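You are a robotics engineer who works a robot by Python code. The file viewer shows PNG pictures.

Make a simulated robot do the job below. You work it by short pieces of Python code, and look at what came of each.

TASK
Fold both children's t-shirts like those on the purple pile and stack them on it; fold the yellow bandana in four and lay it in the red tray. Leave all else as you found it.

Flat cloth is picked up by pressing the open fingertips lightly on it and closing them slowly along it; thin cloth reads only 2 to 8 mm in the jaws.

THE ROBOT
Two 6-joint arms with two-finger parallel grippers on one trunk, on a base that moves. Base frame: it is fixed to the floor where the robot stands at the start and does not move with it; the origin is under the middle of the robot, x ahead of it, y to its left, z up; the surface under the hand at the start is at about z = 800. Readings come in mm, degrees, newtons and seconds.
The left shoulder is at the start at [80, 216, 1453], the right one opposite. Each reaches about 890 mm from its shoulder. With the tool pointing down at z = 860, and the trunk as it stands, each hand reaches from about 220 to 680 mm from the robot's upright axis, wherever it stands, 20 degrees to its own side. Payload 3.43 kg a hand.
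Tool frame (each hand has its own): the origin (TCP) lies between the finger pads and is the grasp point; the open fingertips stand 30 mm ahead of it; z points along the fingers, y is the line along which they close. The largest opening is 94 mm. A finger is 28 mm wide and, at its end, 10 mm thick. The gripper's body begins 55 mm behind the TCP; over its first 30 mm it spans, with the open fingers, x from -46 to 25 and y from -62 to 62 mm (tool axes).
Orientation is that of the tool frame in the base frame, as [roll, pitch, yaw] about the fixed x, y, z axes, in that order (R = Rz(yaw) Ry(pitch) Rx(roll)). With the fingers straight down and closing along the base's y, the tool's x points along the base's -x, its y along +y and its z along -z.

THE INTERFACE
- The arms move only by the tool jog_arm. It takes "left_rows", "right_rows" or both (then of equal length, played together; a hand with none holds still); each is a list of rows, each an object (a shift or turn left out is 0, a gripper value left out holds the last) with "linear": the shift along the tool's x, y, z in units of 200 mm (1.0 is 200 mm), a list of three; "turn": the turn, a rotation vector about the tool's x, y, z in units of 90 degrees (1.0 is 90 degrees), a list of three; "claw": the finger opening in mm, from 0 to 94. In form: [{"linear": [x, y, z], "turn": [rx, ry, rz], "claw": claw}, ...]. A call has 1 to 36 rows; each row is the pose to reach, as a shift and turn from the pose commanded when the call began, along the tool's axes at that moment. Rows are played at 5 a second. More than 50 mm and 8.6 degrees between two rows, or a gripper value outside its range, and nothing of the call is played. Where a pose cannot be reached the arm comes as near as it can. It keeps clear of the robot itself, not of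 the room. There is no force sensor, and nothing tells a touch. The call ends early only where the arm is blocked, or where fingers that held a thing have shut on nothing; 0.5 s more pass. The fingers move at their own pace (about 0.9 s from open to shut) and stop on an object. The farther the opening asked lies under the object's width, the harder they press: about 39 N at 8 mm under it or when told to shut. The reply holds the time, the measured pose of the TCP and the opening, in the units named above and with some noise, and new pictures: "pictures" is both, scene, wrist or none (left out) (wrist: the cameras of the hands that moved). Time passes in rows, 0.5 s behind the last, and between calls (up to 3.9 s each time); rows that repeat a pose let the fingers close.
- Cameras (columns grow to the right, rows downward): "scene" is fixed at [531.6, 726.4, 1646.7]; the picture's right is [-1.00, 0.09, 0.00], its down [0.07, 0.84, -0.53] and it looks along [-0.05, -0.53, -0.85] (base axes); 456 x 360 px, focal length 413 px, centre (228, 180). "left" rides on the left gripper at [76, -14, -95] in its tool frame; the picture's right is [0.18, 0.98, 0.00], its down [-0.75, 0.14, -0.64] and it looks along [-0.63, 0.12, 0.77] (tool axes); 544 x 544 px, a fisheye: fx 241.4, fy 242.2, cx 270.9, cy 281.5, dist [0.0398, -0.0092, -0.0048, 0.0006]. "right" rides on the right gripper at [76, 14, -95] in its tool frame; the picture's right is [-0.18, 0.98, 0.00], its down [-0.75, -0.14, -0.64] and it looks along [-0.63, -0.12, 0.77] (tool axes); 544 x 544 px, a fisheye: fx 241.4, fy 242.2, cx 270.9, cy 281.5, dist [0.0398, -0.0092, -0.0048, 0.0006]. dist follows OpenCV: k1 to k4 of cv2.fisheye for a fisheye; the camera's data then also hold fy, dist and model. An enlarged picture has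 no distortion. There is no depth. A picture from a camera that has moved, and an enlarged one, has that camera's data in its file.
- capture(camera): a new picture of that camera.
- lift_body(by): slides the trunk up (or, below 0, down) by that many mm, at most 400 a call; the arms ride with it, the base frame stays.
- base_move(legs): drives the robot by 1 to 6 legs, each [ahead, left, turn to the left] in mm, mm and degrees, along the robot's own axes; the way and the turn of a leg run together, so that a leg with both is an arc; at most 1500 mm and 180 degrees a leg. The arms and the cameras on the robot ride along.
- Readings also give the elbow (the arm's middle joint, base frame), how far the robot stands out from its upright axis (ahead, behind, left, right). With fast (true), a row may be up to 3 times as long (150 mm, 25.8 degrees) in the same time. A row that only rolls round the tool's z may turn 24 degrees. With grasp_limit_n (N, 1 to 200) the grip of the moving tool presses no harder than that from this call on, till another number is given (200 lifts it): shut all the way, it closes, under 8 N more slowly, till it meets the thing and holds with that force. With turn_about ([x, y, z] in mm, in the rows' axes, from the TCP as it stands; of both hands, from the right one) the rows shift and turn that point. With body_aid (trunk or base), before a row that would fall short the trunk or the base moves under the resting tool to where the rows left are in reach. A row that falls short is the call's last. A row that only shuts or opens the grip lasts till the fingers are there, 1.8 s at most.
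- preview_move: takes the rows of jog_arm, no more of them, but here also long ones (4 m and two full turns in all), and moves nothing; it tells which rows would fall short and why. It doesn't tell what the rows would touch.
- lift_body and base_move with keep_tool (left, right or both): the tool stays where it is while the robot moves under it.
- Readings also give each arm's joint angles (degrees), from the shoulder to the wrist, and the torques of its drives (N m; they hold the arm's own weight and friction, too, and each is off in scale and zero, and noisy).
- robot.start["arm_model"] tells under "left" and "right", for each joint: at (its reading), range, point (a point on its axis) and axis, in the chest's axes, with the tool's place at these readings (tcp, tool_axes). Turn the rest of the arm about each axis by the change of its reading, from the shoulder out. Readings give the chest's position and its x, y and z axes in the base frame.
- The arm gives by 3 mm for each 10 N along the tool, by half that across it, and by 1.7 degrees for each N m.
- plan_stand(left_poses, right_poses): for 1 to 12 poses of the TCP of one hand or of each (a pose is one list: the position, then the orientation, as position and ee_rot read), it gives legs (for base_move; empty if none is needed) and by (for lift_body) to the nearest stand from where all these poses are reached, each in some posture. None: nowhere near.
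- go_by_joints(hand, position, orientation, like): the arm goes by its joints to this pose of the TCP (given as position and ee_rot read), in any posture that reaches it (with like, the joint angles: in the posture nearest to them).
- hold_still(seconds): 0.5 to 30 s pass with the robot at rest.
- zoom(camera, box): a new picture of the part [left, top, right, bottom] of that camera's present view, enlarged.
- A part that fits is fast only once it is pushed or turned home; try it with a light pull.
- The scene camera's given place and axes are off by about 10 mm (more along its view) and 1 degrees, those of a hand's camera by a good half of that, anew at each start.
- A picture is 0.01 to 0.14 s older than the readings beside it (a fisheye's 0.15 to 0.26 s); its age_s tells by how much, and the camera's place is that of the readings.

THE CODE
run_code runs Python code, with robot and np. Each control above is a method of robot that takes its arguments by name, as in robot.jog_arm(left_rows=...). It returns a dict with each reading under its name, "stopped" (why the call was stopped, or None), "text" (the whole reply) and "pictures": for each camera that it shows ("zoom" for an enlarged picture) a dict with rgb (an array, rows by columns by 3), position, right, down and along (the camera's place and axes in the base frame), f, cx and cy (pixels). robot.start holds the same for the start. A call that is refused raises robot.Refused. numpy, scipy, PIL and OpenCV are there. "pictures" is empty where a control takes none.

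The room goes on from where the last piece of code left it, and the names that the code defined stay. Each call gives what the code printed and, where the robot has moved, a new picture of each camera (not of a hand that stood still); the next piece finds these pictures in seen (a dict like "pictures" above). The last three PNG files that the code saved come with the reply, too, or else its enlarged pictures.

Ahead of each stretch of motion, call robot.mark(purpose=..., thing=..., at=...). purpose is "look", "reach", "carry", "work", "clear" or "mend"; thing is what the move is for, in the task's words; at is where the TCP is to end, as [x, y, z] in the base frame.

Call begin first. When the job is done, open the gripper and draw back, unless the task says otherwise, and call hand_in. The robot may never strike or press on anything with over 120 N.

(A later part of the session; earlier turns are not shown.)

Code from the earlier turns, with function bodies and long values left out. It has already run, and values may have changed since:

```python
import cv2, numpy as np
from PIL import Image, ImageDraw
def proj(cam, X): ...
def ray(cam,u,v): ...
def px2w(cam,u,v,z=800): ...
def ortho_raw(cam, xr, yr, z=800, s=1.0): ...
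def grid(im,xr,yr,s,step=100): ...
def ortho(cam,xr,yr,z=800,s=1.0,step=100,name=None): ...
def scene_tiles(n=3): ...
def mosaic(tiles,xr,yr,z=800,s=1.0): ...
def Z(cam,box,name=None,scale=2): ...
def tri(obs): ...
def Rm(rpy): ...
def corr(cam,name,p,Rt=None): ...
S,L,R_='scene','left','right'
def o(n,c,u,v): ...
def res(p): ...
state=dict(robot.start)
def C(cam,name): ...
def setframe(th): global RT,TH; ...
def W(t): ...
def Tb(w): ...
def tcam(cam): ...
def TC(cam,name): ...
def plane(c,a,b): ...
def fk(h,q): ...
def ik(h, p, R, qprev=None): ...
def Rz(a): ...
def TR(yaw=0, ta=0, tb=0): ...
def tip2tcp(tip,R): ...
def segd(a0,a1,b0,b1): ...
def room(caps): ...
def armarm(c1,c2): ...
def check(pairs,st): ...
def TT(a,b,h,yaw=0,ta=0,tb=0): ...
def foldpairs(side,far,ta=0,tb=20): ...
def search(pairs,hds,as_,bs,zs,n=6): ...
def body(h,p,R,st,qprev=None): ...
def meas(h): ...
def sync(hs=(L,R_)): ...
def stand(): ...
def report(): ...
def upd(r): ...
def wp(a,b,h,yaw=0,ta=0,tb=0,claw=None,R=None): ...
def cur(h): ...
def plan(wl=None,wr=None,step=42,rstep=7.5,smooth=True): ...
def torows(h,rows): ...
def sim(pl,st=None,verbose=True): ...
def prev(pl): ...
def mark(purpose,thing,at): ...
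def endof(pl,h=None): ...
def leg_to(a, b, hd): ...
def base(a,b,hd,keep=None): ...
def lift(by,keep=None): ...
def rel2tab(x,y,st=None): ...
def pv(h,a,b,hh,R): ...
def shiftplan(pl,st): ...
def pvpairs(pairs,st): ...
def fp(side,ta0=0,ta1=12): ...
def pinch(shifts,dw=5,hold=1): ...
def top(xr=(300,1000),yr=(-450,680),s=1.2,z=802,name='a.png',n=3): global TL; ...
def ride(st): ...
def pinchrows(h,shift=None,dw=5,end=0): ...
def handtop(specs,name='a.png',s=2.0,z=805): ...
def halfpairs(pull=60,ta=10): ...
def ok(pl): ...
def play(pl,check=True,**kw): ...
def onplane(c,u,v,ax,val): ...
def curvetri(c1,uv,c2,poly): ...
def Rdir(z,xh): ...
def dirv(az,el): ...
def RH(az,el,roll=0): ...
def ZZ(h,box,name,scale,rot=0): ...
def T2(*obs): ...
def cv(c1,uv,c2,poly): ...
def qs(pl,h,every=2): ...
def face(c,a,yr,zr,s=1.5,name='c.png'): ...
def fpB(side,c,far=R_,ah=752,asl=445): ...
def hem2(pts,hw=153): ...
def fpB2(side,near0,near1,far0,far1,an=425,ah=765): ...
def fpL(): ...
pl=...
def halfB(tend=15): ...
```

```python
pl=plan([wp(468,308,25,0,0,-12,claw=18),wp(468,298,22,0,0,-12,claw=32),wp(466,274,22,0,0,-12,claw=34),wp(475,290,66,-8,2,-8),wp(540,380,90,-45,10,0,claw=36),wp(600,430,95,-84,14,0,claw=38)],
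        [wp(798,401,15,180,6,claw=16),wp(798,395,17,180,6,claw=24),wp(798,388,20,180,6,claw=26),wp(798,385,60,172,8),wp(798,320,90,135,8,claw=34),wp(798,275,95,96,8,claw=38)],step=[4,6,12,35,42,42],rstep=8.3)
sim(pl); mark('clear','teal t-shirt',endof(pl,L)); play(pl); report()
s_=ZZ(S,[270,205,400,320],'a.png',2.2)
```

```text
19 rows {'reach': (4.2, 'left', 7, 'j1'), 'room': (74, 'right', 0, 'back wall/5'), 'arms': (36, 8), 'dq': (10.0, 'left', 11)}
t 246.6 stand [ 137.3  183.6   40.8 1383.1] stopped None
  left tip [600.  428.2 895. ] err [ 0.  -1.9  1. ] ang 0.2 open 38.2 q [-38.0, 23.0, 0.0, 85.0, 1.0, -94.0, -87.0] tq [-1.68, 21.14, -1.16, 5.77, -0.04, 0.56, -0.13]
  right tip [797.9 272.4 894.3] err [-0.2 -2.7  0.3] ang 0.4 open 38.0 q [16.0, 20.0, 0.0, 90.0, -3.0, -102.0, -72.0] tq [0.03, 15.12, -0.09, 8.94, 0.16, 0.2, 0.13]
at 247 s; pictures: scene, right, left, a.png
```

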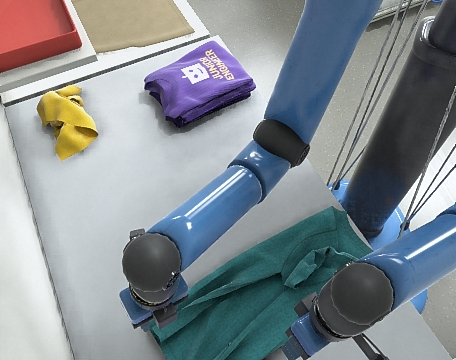

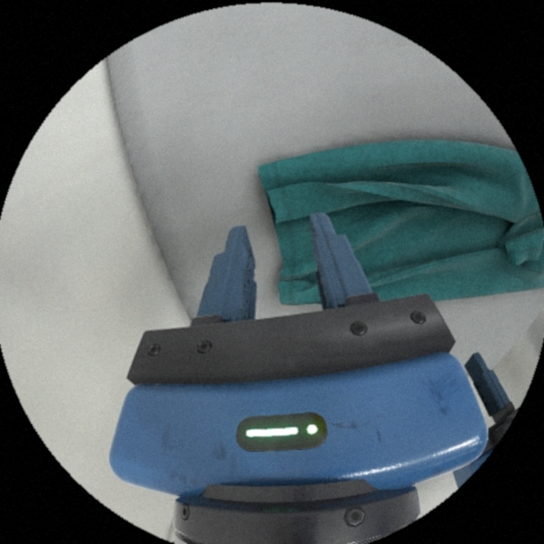

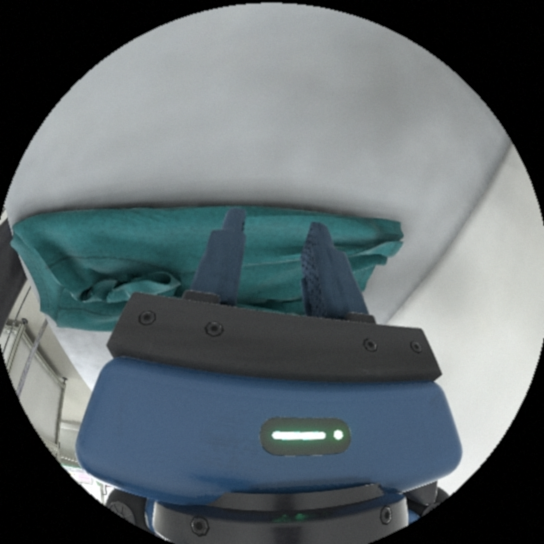

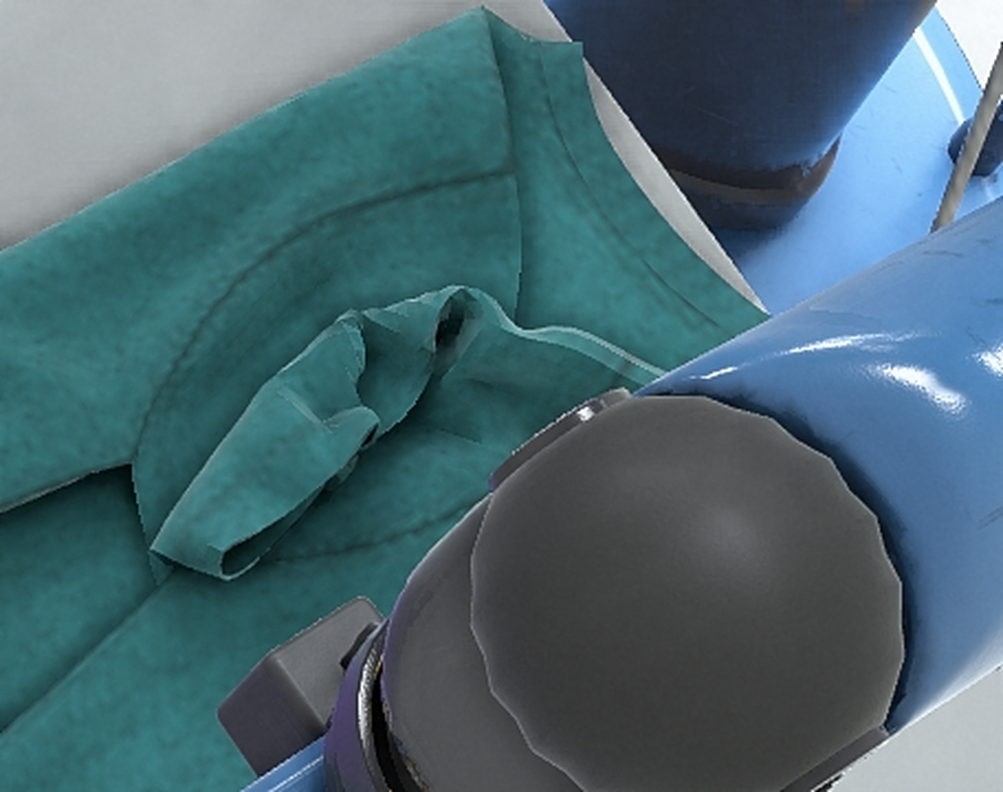

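```python
mark('reach','teal t-shirt',[798,275,890]); r=base(146,270,5,'both'); print(r['text'][-30:]); r=lift(-38); report()
top((280,850),(150,600),1.8,808,'c.png'); handtop([(L,(300,900),(150,500)),(R_,(550,900),(180,500))],s=1.8,z=805)
```

```text
0.0003], [0.0, -0.0003, 1.0]]
t 253.2 stand [ 143.1  268.4    6.1 1344.8] stopped None
  left tip [594.5 434.9 856.8] err [0. 0. 0.] ang 0.0 open 38.2 q [-16.0, 0.0, 0.0, 115.0, -3.0, -101.0, -74.0] tq [-1.47, 11.37, -0.83, 5.32, 0.02, 0.66, -0.14]
  right tip [795.7 283.4 855.6] err [0. 0. 0.] ang 0.0 open 38.0 q [-17.0, 36.0, 0.0, 64.0, -3.0, -92.0, -74.0] tq [-0.07, 19.03, -0.07, 8.68, 0.08, 0.23, 0.16]
at 253 s; pictures: scene, right, left, c.png, a.png
```

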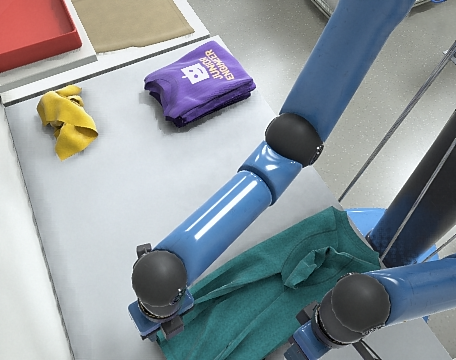

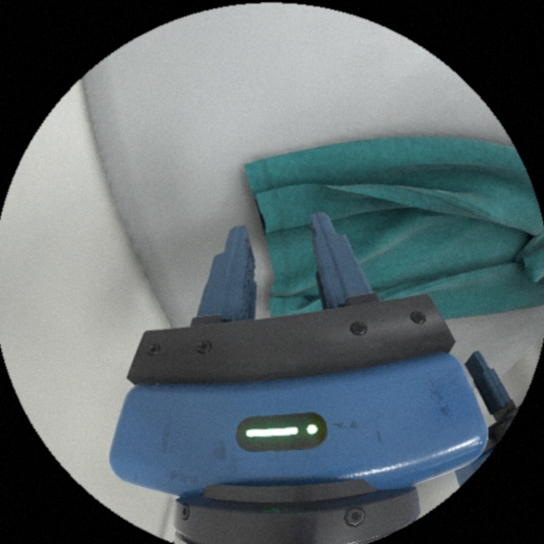

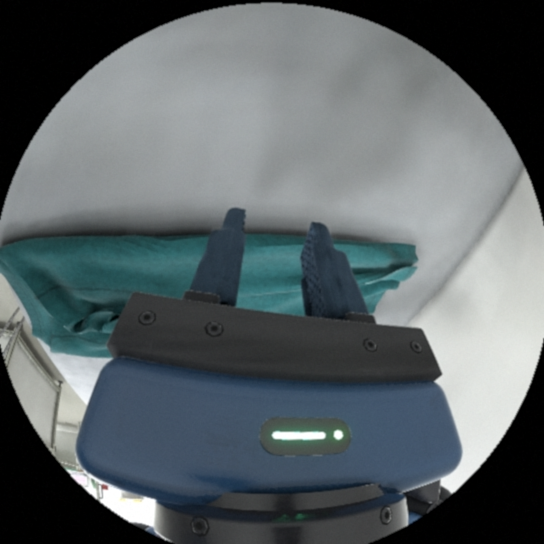

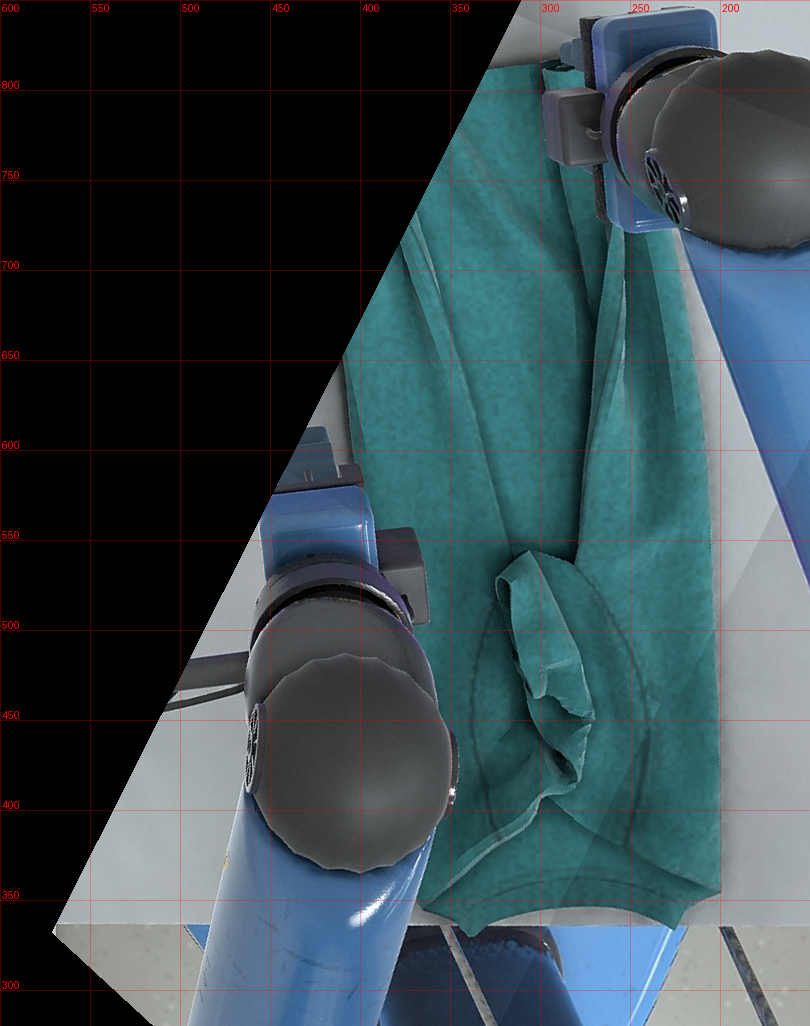

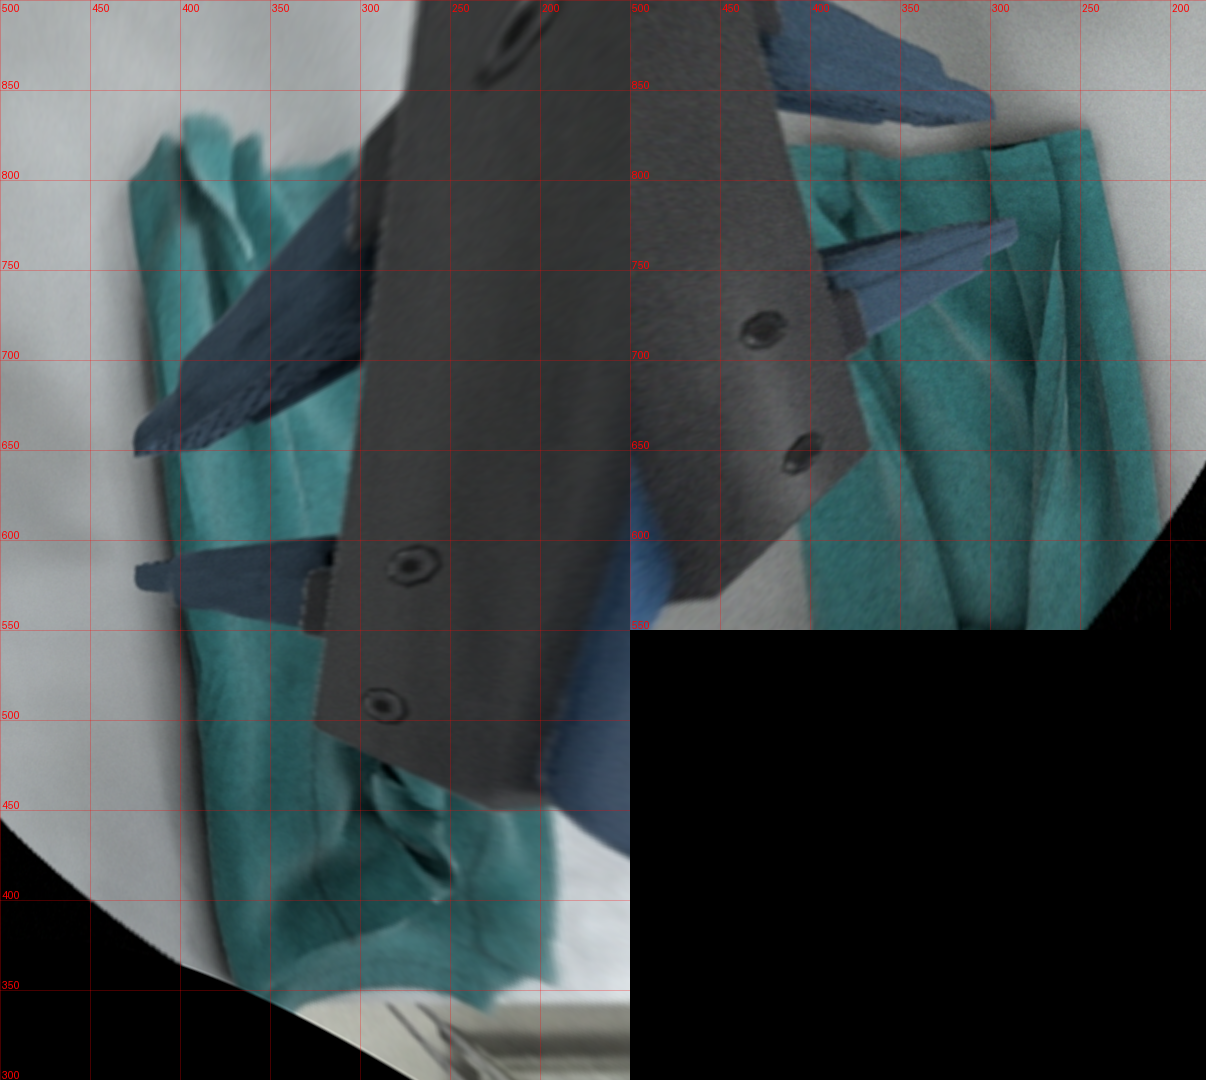

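```python
import inspect
report()
```

```text
t 253.2 stand [ 143.1  268.4    6.1 1344.8] stopped None
  left tip [594.5 434.9 856.8] err [0. 0. 0.] ang 0.0 open 38.2 q [-16.0, 0.0, 0.0, 115.0, -3.0, -101.0, -74.0] tq [-1.47, 11.37, -0.83, 5.32, 0.02, 0.66, -0.14]
  right tip [795.7 283.4 855.6] err [0. 0. 0.] ang 0.0 open 38.0 q [-17.0, 36.0, 0.0, 64.0, -3.0, -92.0, -74.0] tq [-0.07, 19.03, -0.07, 8.68, 0.08, 0.23, 0.16]
at 253 s; pictures: none, as the robot has not moved
```

```python
top(name='a.png')
handtop([(L,(550,900),(200,500)),(R_,(550,900),(150,450))],'b.png',2.0,805)
im=robot.capture(camera='scene')['pictures']['scene']['rgb']; Image.fromarray(im).resize((1368,1080),Image.LANCZOS).save('c.png')
```

```text
at 253 s; pictures: a.png, b.png, c.png
```

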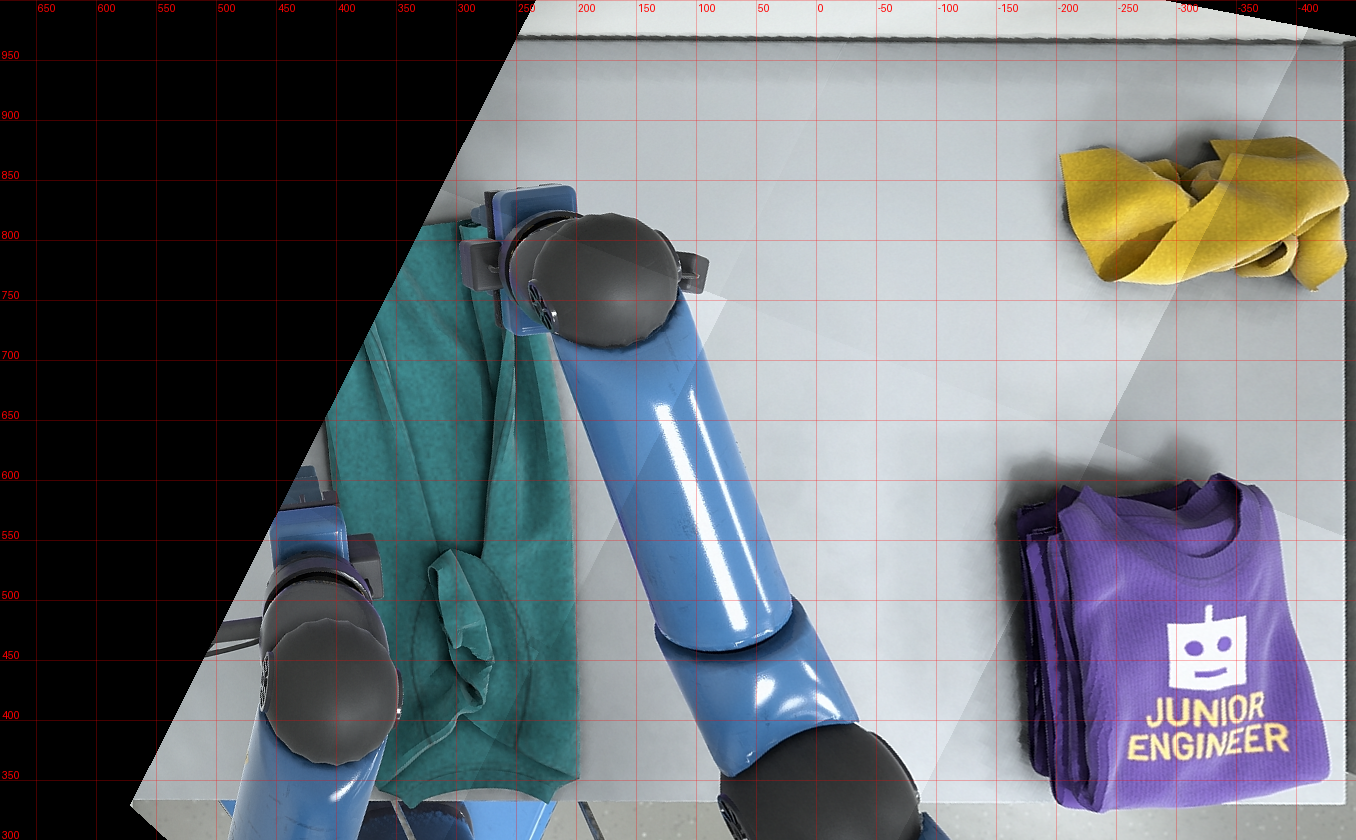

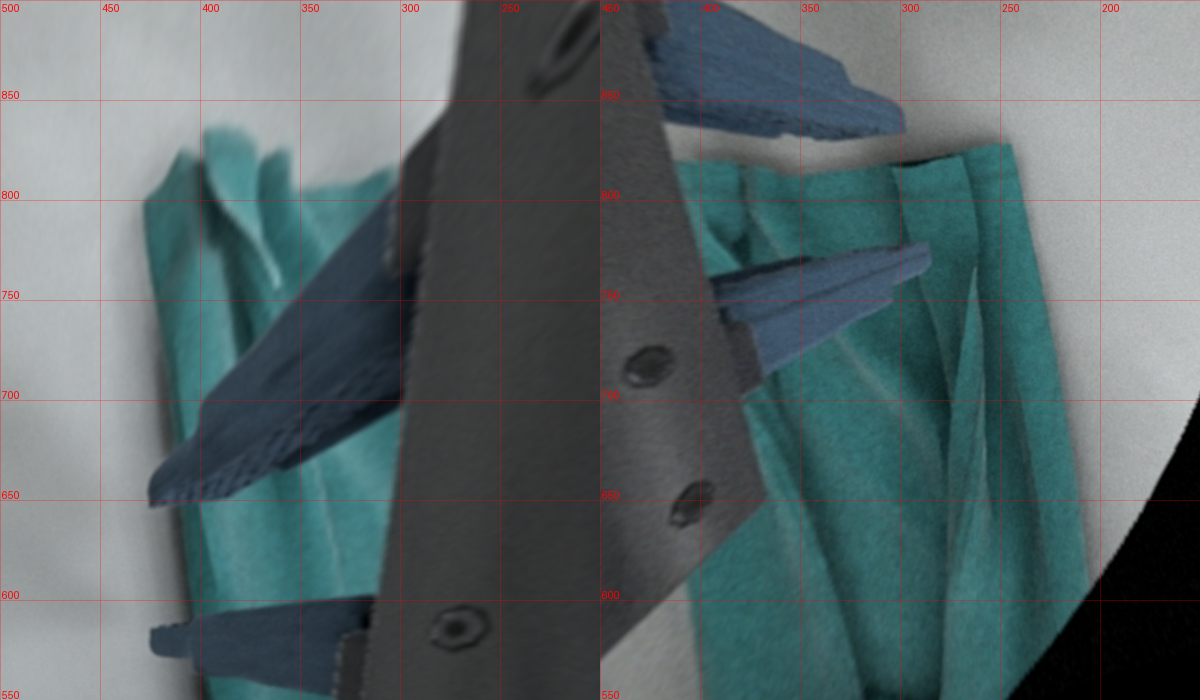

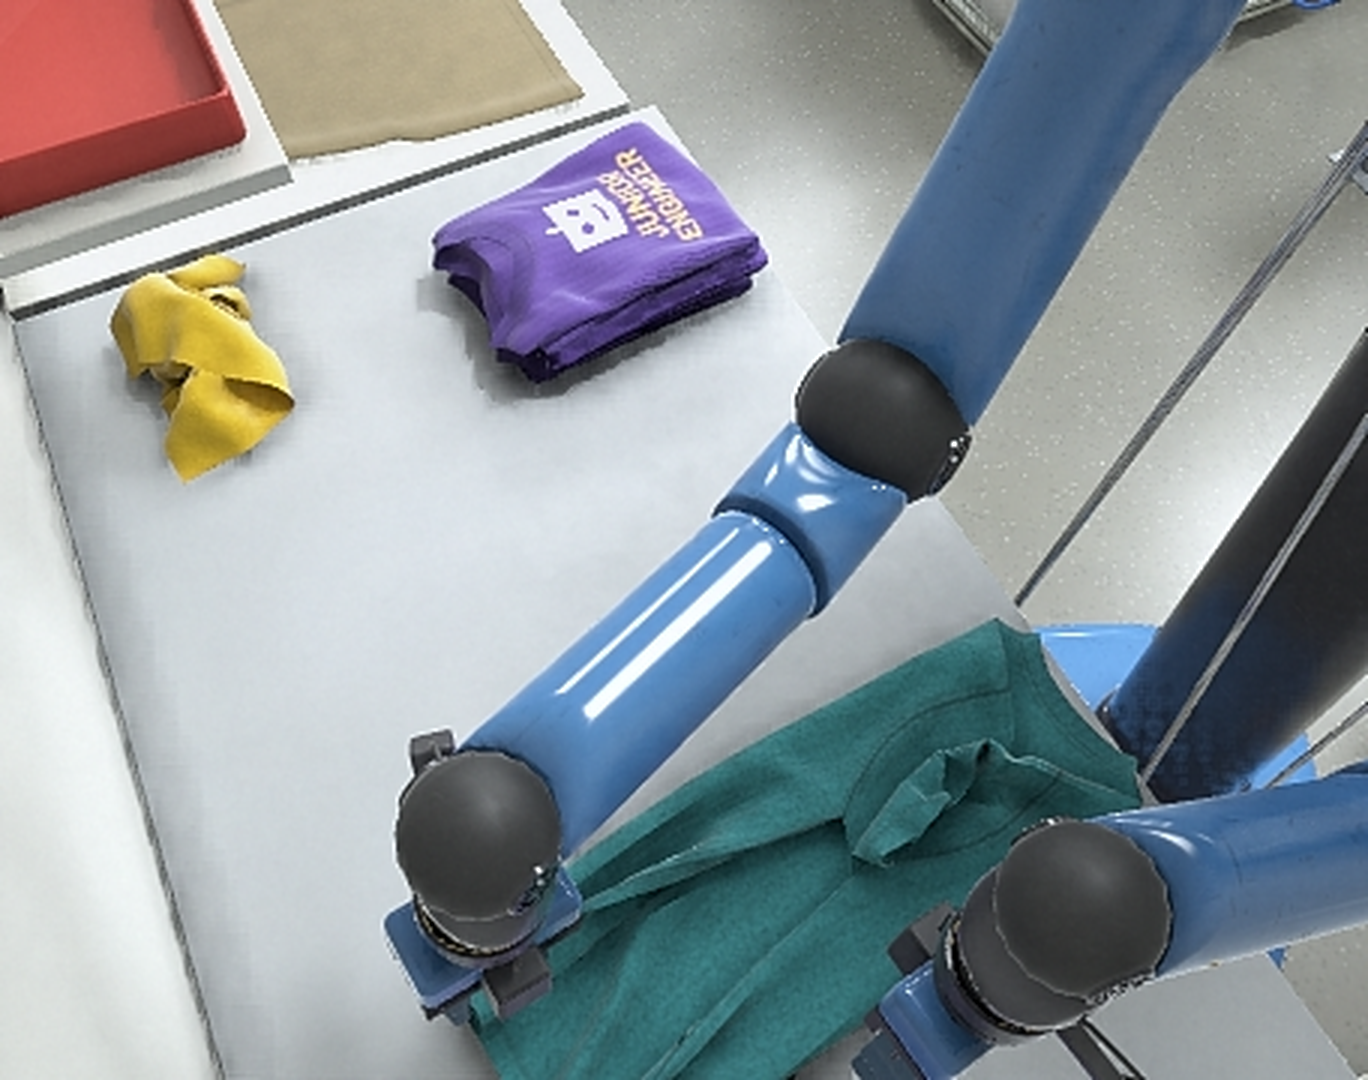

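```python
pl=plan([wp(740,410,55,-84,6),wp(787,403,28,-84,0,claw=38)],[wp(798,277,45,96,3),wp(799,271,28,96,0,claw=38)])
sim(pl)
mark('reach','teal t-shirt hem',endof(pl,L))
play(pl); report()
handtop([(L,(700,900),(300,500)),(R_,(700,900),(180,380))],'b.png',3.2,805)
ims=[robot.capture(camera=h)['pictures'][h]['rgb'] for h in (L,R_)]
Image.fromarray(np.hstack(ims)).resize((1632,816),Image.LANCZOS).save('c.png')
```

```text
6 rows {'reach': (13.1, 'left', 0, 'j6'), 'room': (91, 'left', 5, 'left wall/0'), 'arms': (43, 5), 'dq': (18.3, 'left', 5)}
t 255.5 stand [ 143.9  268.5    6.1 1344.8] stopped None
  left tip [786.7 402.5 826. ] err [-0.3 -0.4 -1. ] ang 0.2 open 38.2 q [-15.0, 44.0, 0.0, 45.0, 0.0, -88.0, -76.0] tq [-1.62, 27.98, -1.44, 5.05, -0.04, 0.03, -0.12]
  right tip [798.9 270.8 826.7] err [-0.1 -0.2 -0.3] ang 0.1 open 38.0 q [-14.0, 43.0, 0.0, 46.0, 0.0, -89.0, -75.0] tq [-0.41, 20.99, 0.11, 8.57, 0.2, 0.02, 0.18]
at 255 s; pictures: scene, right, left, b.png, c.png
```

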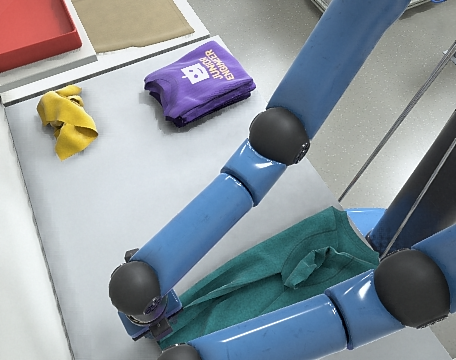

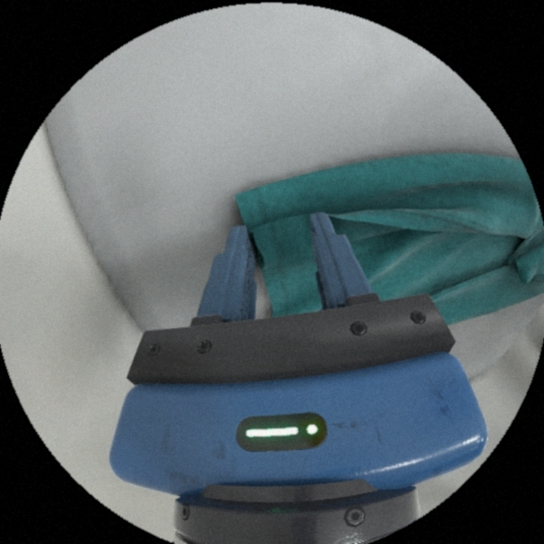

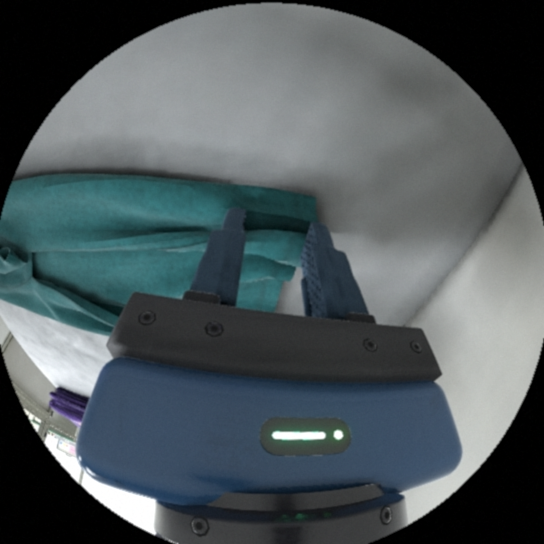

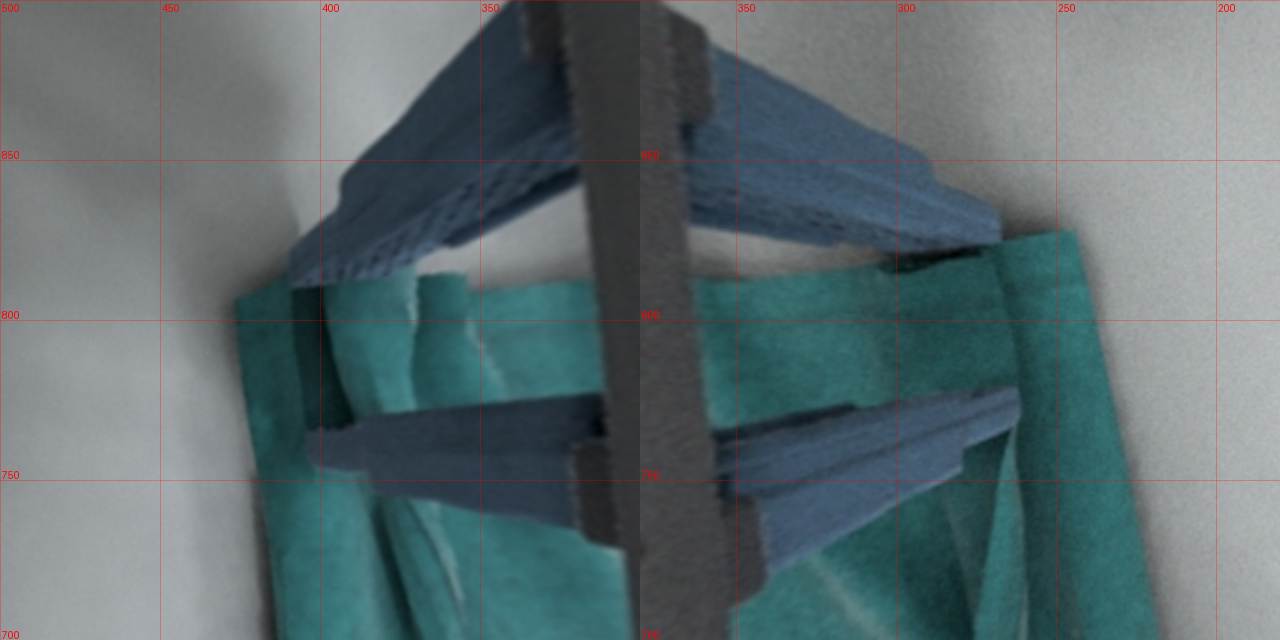

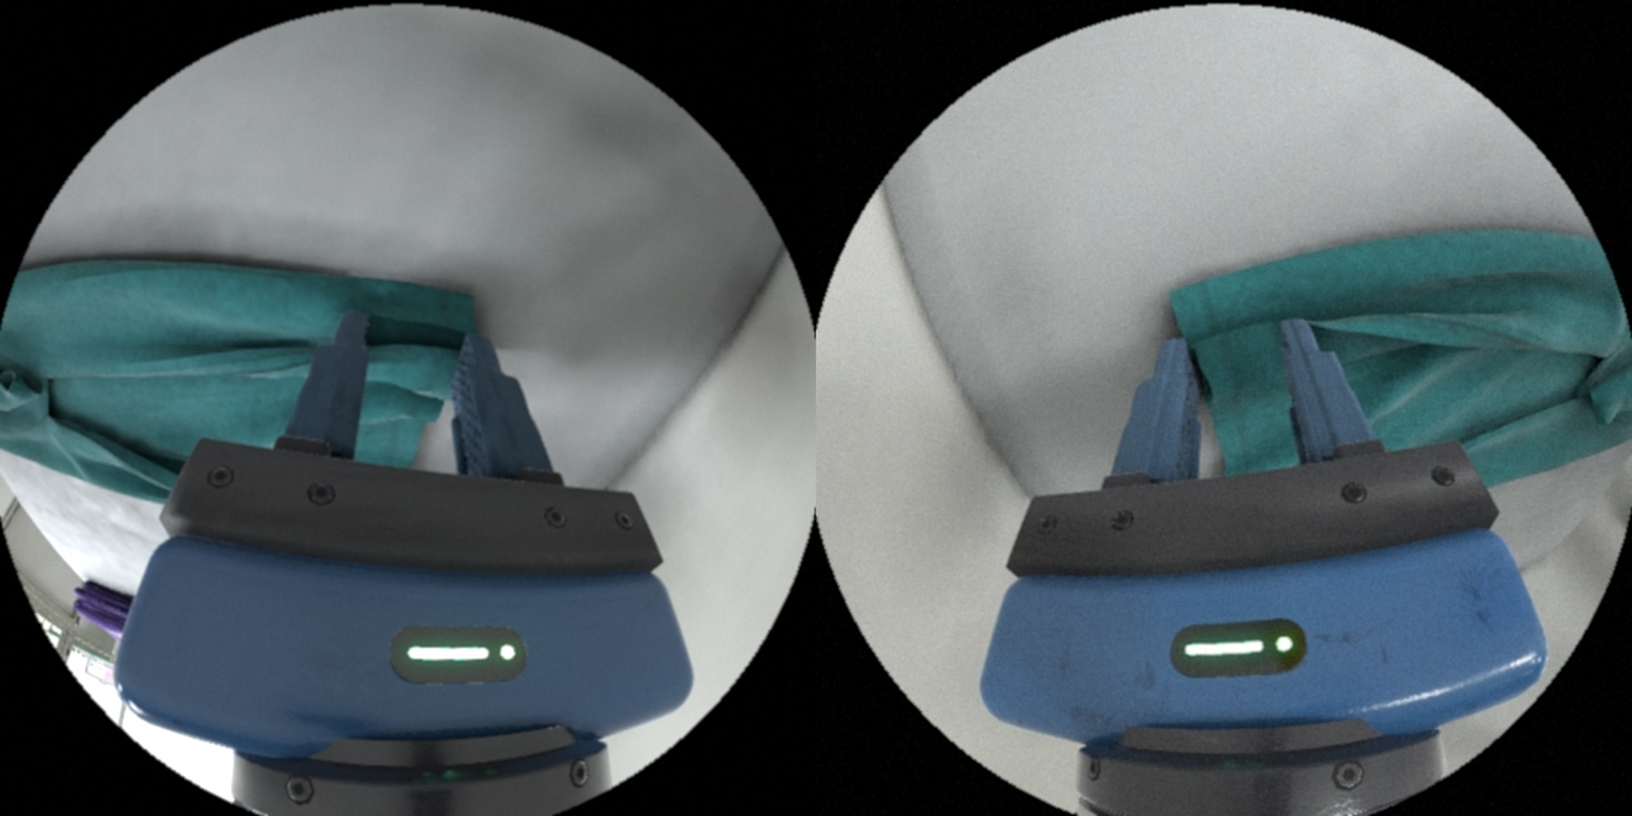

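```python
pl=plan([wp(785,405,10,-84,0),wp(785,405,2,-84,0)],[wp(797,268,10,96,0),wp(797,268,2,96,0)],step=[20,8])
mark('reach','teal t-shirt hem',endof(pl,L))
play(pl); report()
d=np.array([-np.cos(np.radians(6)),-np.sin(np.radians(6)),0])
pinch({L:d,R_:d}); report()
pl=plan([wp(752,401,25,-84,4),wp(728,398,70,-84,14)],[wp(764,264,25,96,4),wp(740,262,70,96,14)],step=25)
sim(pl)
mark('work','teal t-shirt, half fold',endof(pl,L))
play(pl); report()
ims=[robot.capture(camera=h)['pictures'][h]['rgb'] for h in (L,R_)]
Image.fromarray(np.hstack(ims)).resize((1632,816),Image.LANCZOS).save('c.png')
Z(S,[90,200,330,360],'a.png',3)
```

```text
t 256.4 stand [ 141.1  268.2    6.1 1345. ] stopped None
  left tip [785.  404.  805.6] err [-0.2 -0.8  4.6] ang 0.5 open 38.2 q [-14.0, 44.0, 0.0, 39.0, 0.0, -83.0, -76.0] tq [-1.37, 20.87, -1.04, 3.46, -0.16, 0.55, -0.17]
  right tip [796.8 268.3 806.2] err [-0.3  0.1  5.2] ang 0.4 open 38.0 q [-14.0, 43.0, 0.0, 41.0, 0.0, -84.0, -76.0] tq [0.21, 15.43, 0.31, 5.35, 0.06, -0.1, 0.09]
t 258.6 stand [ 141.5  268.3    6.1 1344.8] stopped None
  left tip [769.7 402.2 805.6] err [ 1.4 -1.   4.6] ang 0.4 open 6.3 q [-15.0, 40.0, 0.0, 48.0, 0.0, -87.0, -75.0] tq [-1.66, 19.61, -1.02, 2.77, 0.04, -0.62, -0.17]
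  right tip [781.6 266.8 805.9] err [1.3 0.5 4.9] ang 0.5 open 5.9 q [-15.0, 39.0, 0.0, 49.0, 0.0, -88.0, -75.0] tq [-0.94, 13.62, -0.2, 4.81, 0.21, -0.71, 0.12]
5 rows {'reach': (17.9, 'right', 4, 'j6'), 'room': (91, 'left', 4, 'left wall/0'), 'arms': (47, 4), 'dq': (8.7, 'left', 2)}
t 260.1 stand [ 142.7  268.4    6.1 1344.8] stopped None
  left tip [727.3 396.9 869.5] err [-0.5 -1.   0.5] ang 0.3 open 5.9 q [-17.0, 22.0, 0.0, 88.0, -3.0, -97.0, -73.0] tq [-1.07, 22.0, -0.94, 5.18, -0.02, 0.5, -0.15]
  right tip [738.8 261.5 870. ] err [-1.1 -0.4  1. ] ang 0.1 open 5.5 q [-18.0, 22.0, 0.0, 88.0, -6.0, -98.0, -73.0] tq [-0.94, 15.7, 0.21, 8.4, 0.01, 0.39, 0.16]
at 260 s; pictures: scene, right, left, c.png, a.png
```

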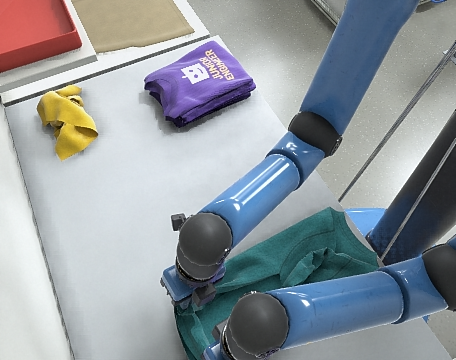

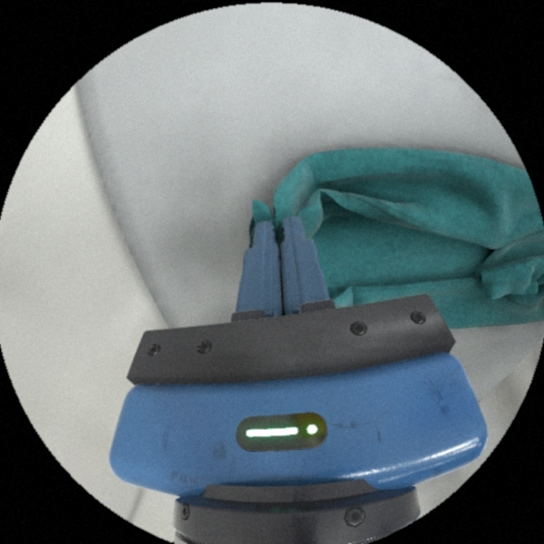

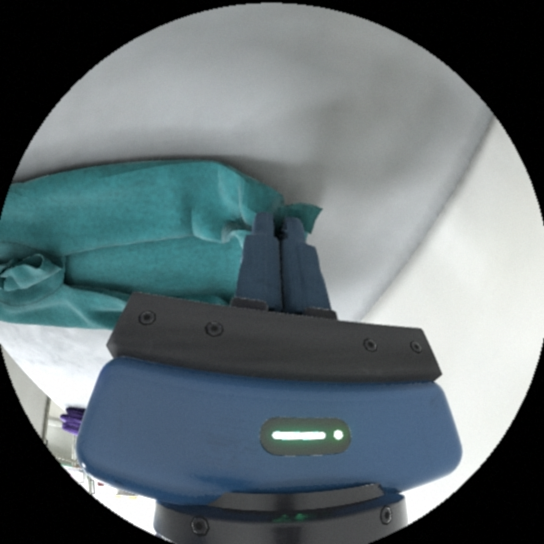

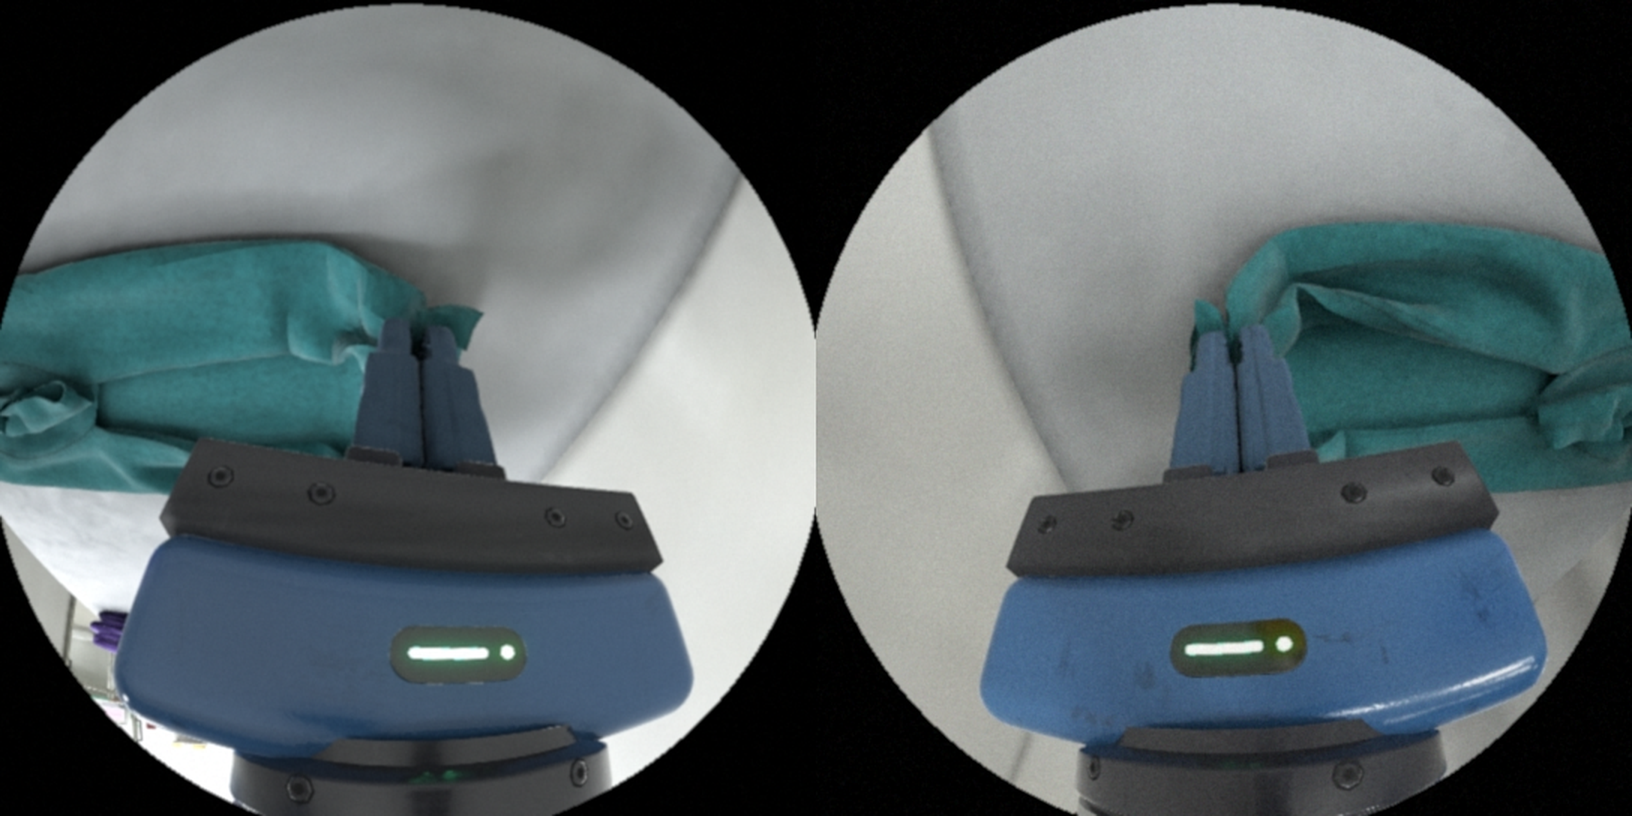

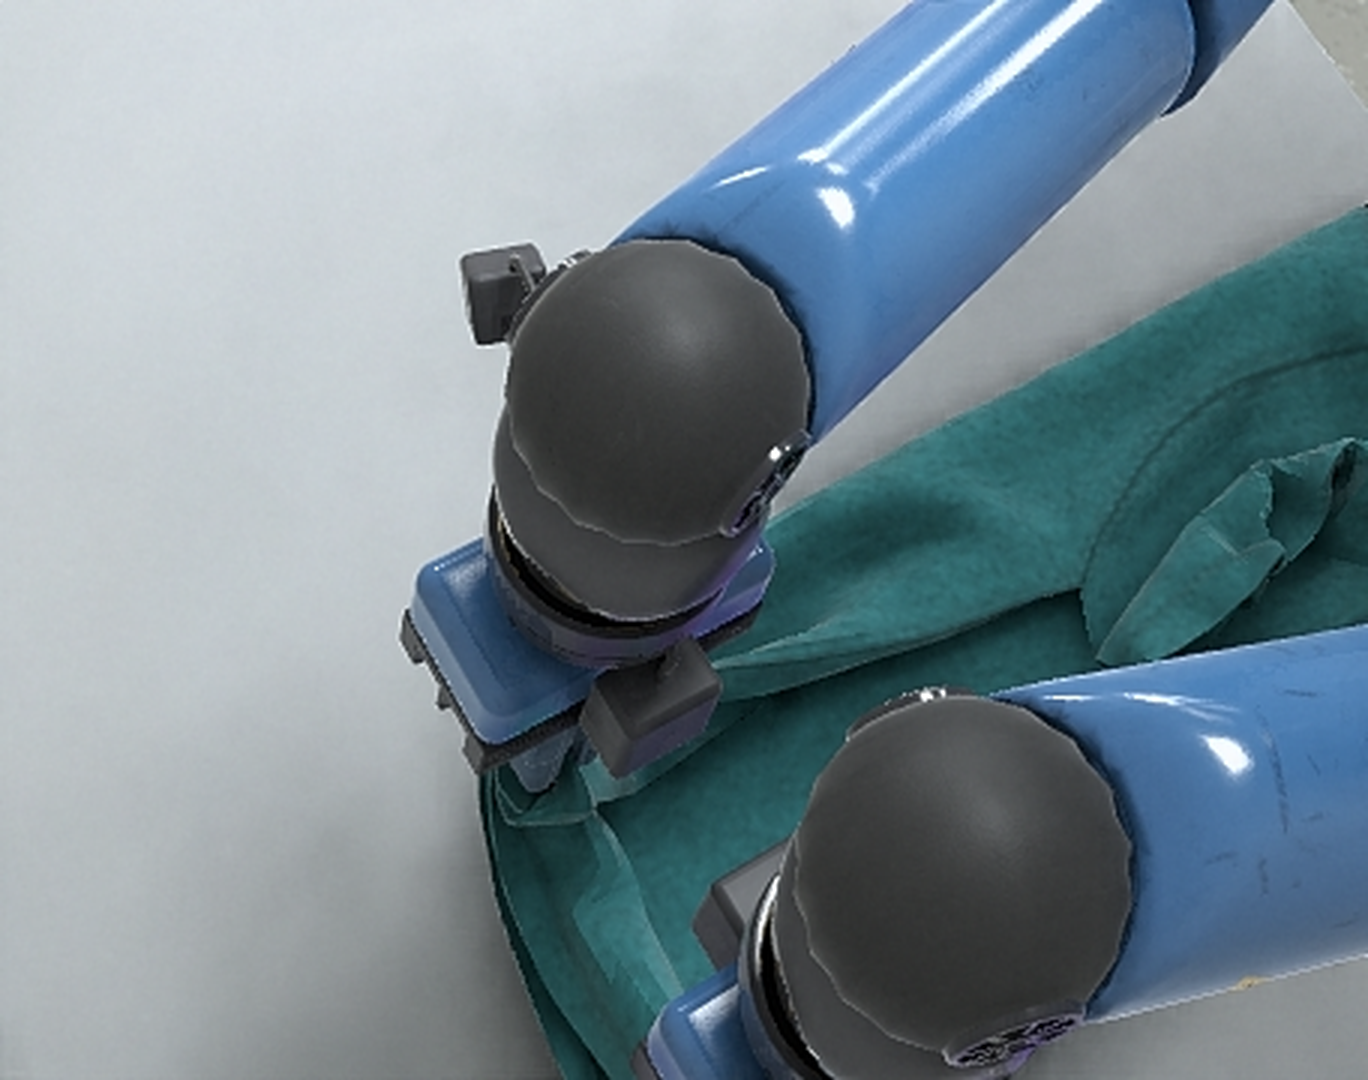

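```python
pts=[(670,-14,140,28),(585,-22,178,37),(490,-31,140,32),(425,-38,75,22)]
wl=[wp(a-7,402+db,h,-84,t) for a,db,h,t in pts]; wr=[wp(a+7,268+db,h,96,t) for a,db,h,t in pts]
pl=plan(wl,wr,step=30); sim(pl)
full=plan(wl+[wp(380,360,25,-84,15)],wr+[wp(394,226,25,96,15)],step=30); sim(full); print(ok(full))
mark('work','teal t-shirt, half fold',endof(pl,L))
play(pl); report()
ims=[robot.capture(camera=h)['pictures'][h]['rgb'] for h in (L,R_)]
Image.fromarray(np.hstack(ims)).resize((1632,816),Image.LANCZOS).save('c.png')
Z(S,[200,180,420,360],'a.png',3)
handtop([(L,(280,680),(170,470)),(R_,(280,680),(130,430))],'b.png',2.2,810)
```

```text
16 rows {'reach': (2.7, 'right', 15, 'j1'), 'room': (22, 'left', 15, 'left wall/1'), 'arms': (45, 15), 'dq': (7.6, 'left', 1)}
19 rows {'reach': (0.5, 'right', 18, 'j1'), 'room': (6, 'left', 18, 'left wall/1'), 'arms': (45, 18), 'dq': (7.6, 'left', 1)}
True
t 264.0 stand [ 143.2  268.5    6.1 1344.8] stopped None
  left tip [416.9 363.1 873.5] err [-1.1 -0.9 -0.5] ang 0.2 open 5.7 q [-51.0, -26.0, 0.0, 139.0, -15.0, -96.0, -43.0] tq [-0.83, 1.51, -1.08, 5.74, -0.13, 0.42, -0.18]
  right tip [431.4 229.9 874.1] err [-0.5 -0.   0.1] ang 0.1 open 5.2 q [-54.0, -24.0, 0.0, 137.0, -19.0, -102.0, -42.0] tq [-0.25, 1.88, -0.19, 9.24, -0.03, 0.08, 0.04]
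at 264 s; pictures: scene, right, left, c.png, a.png, b.png
```

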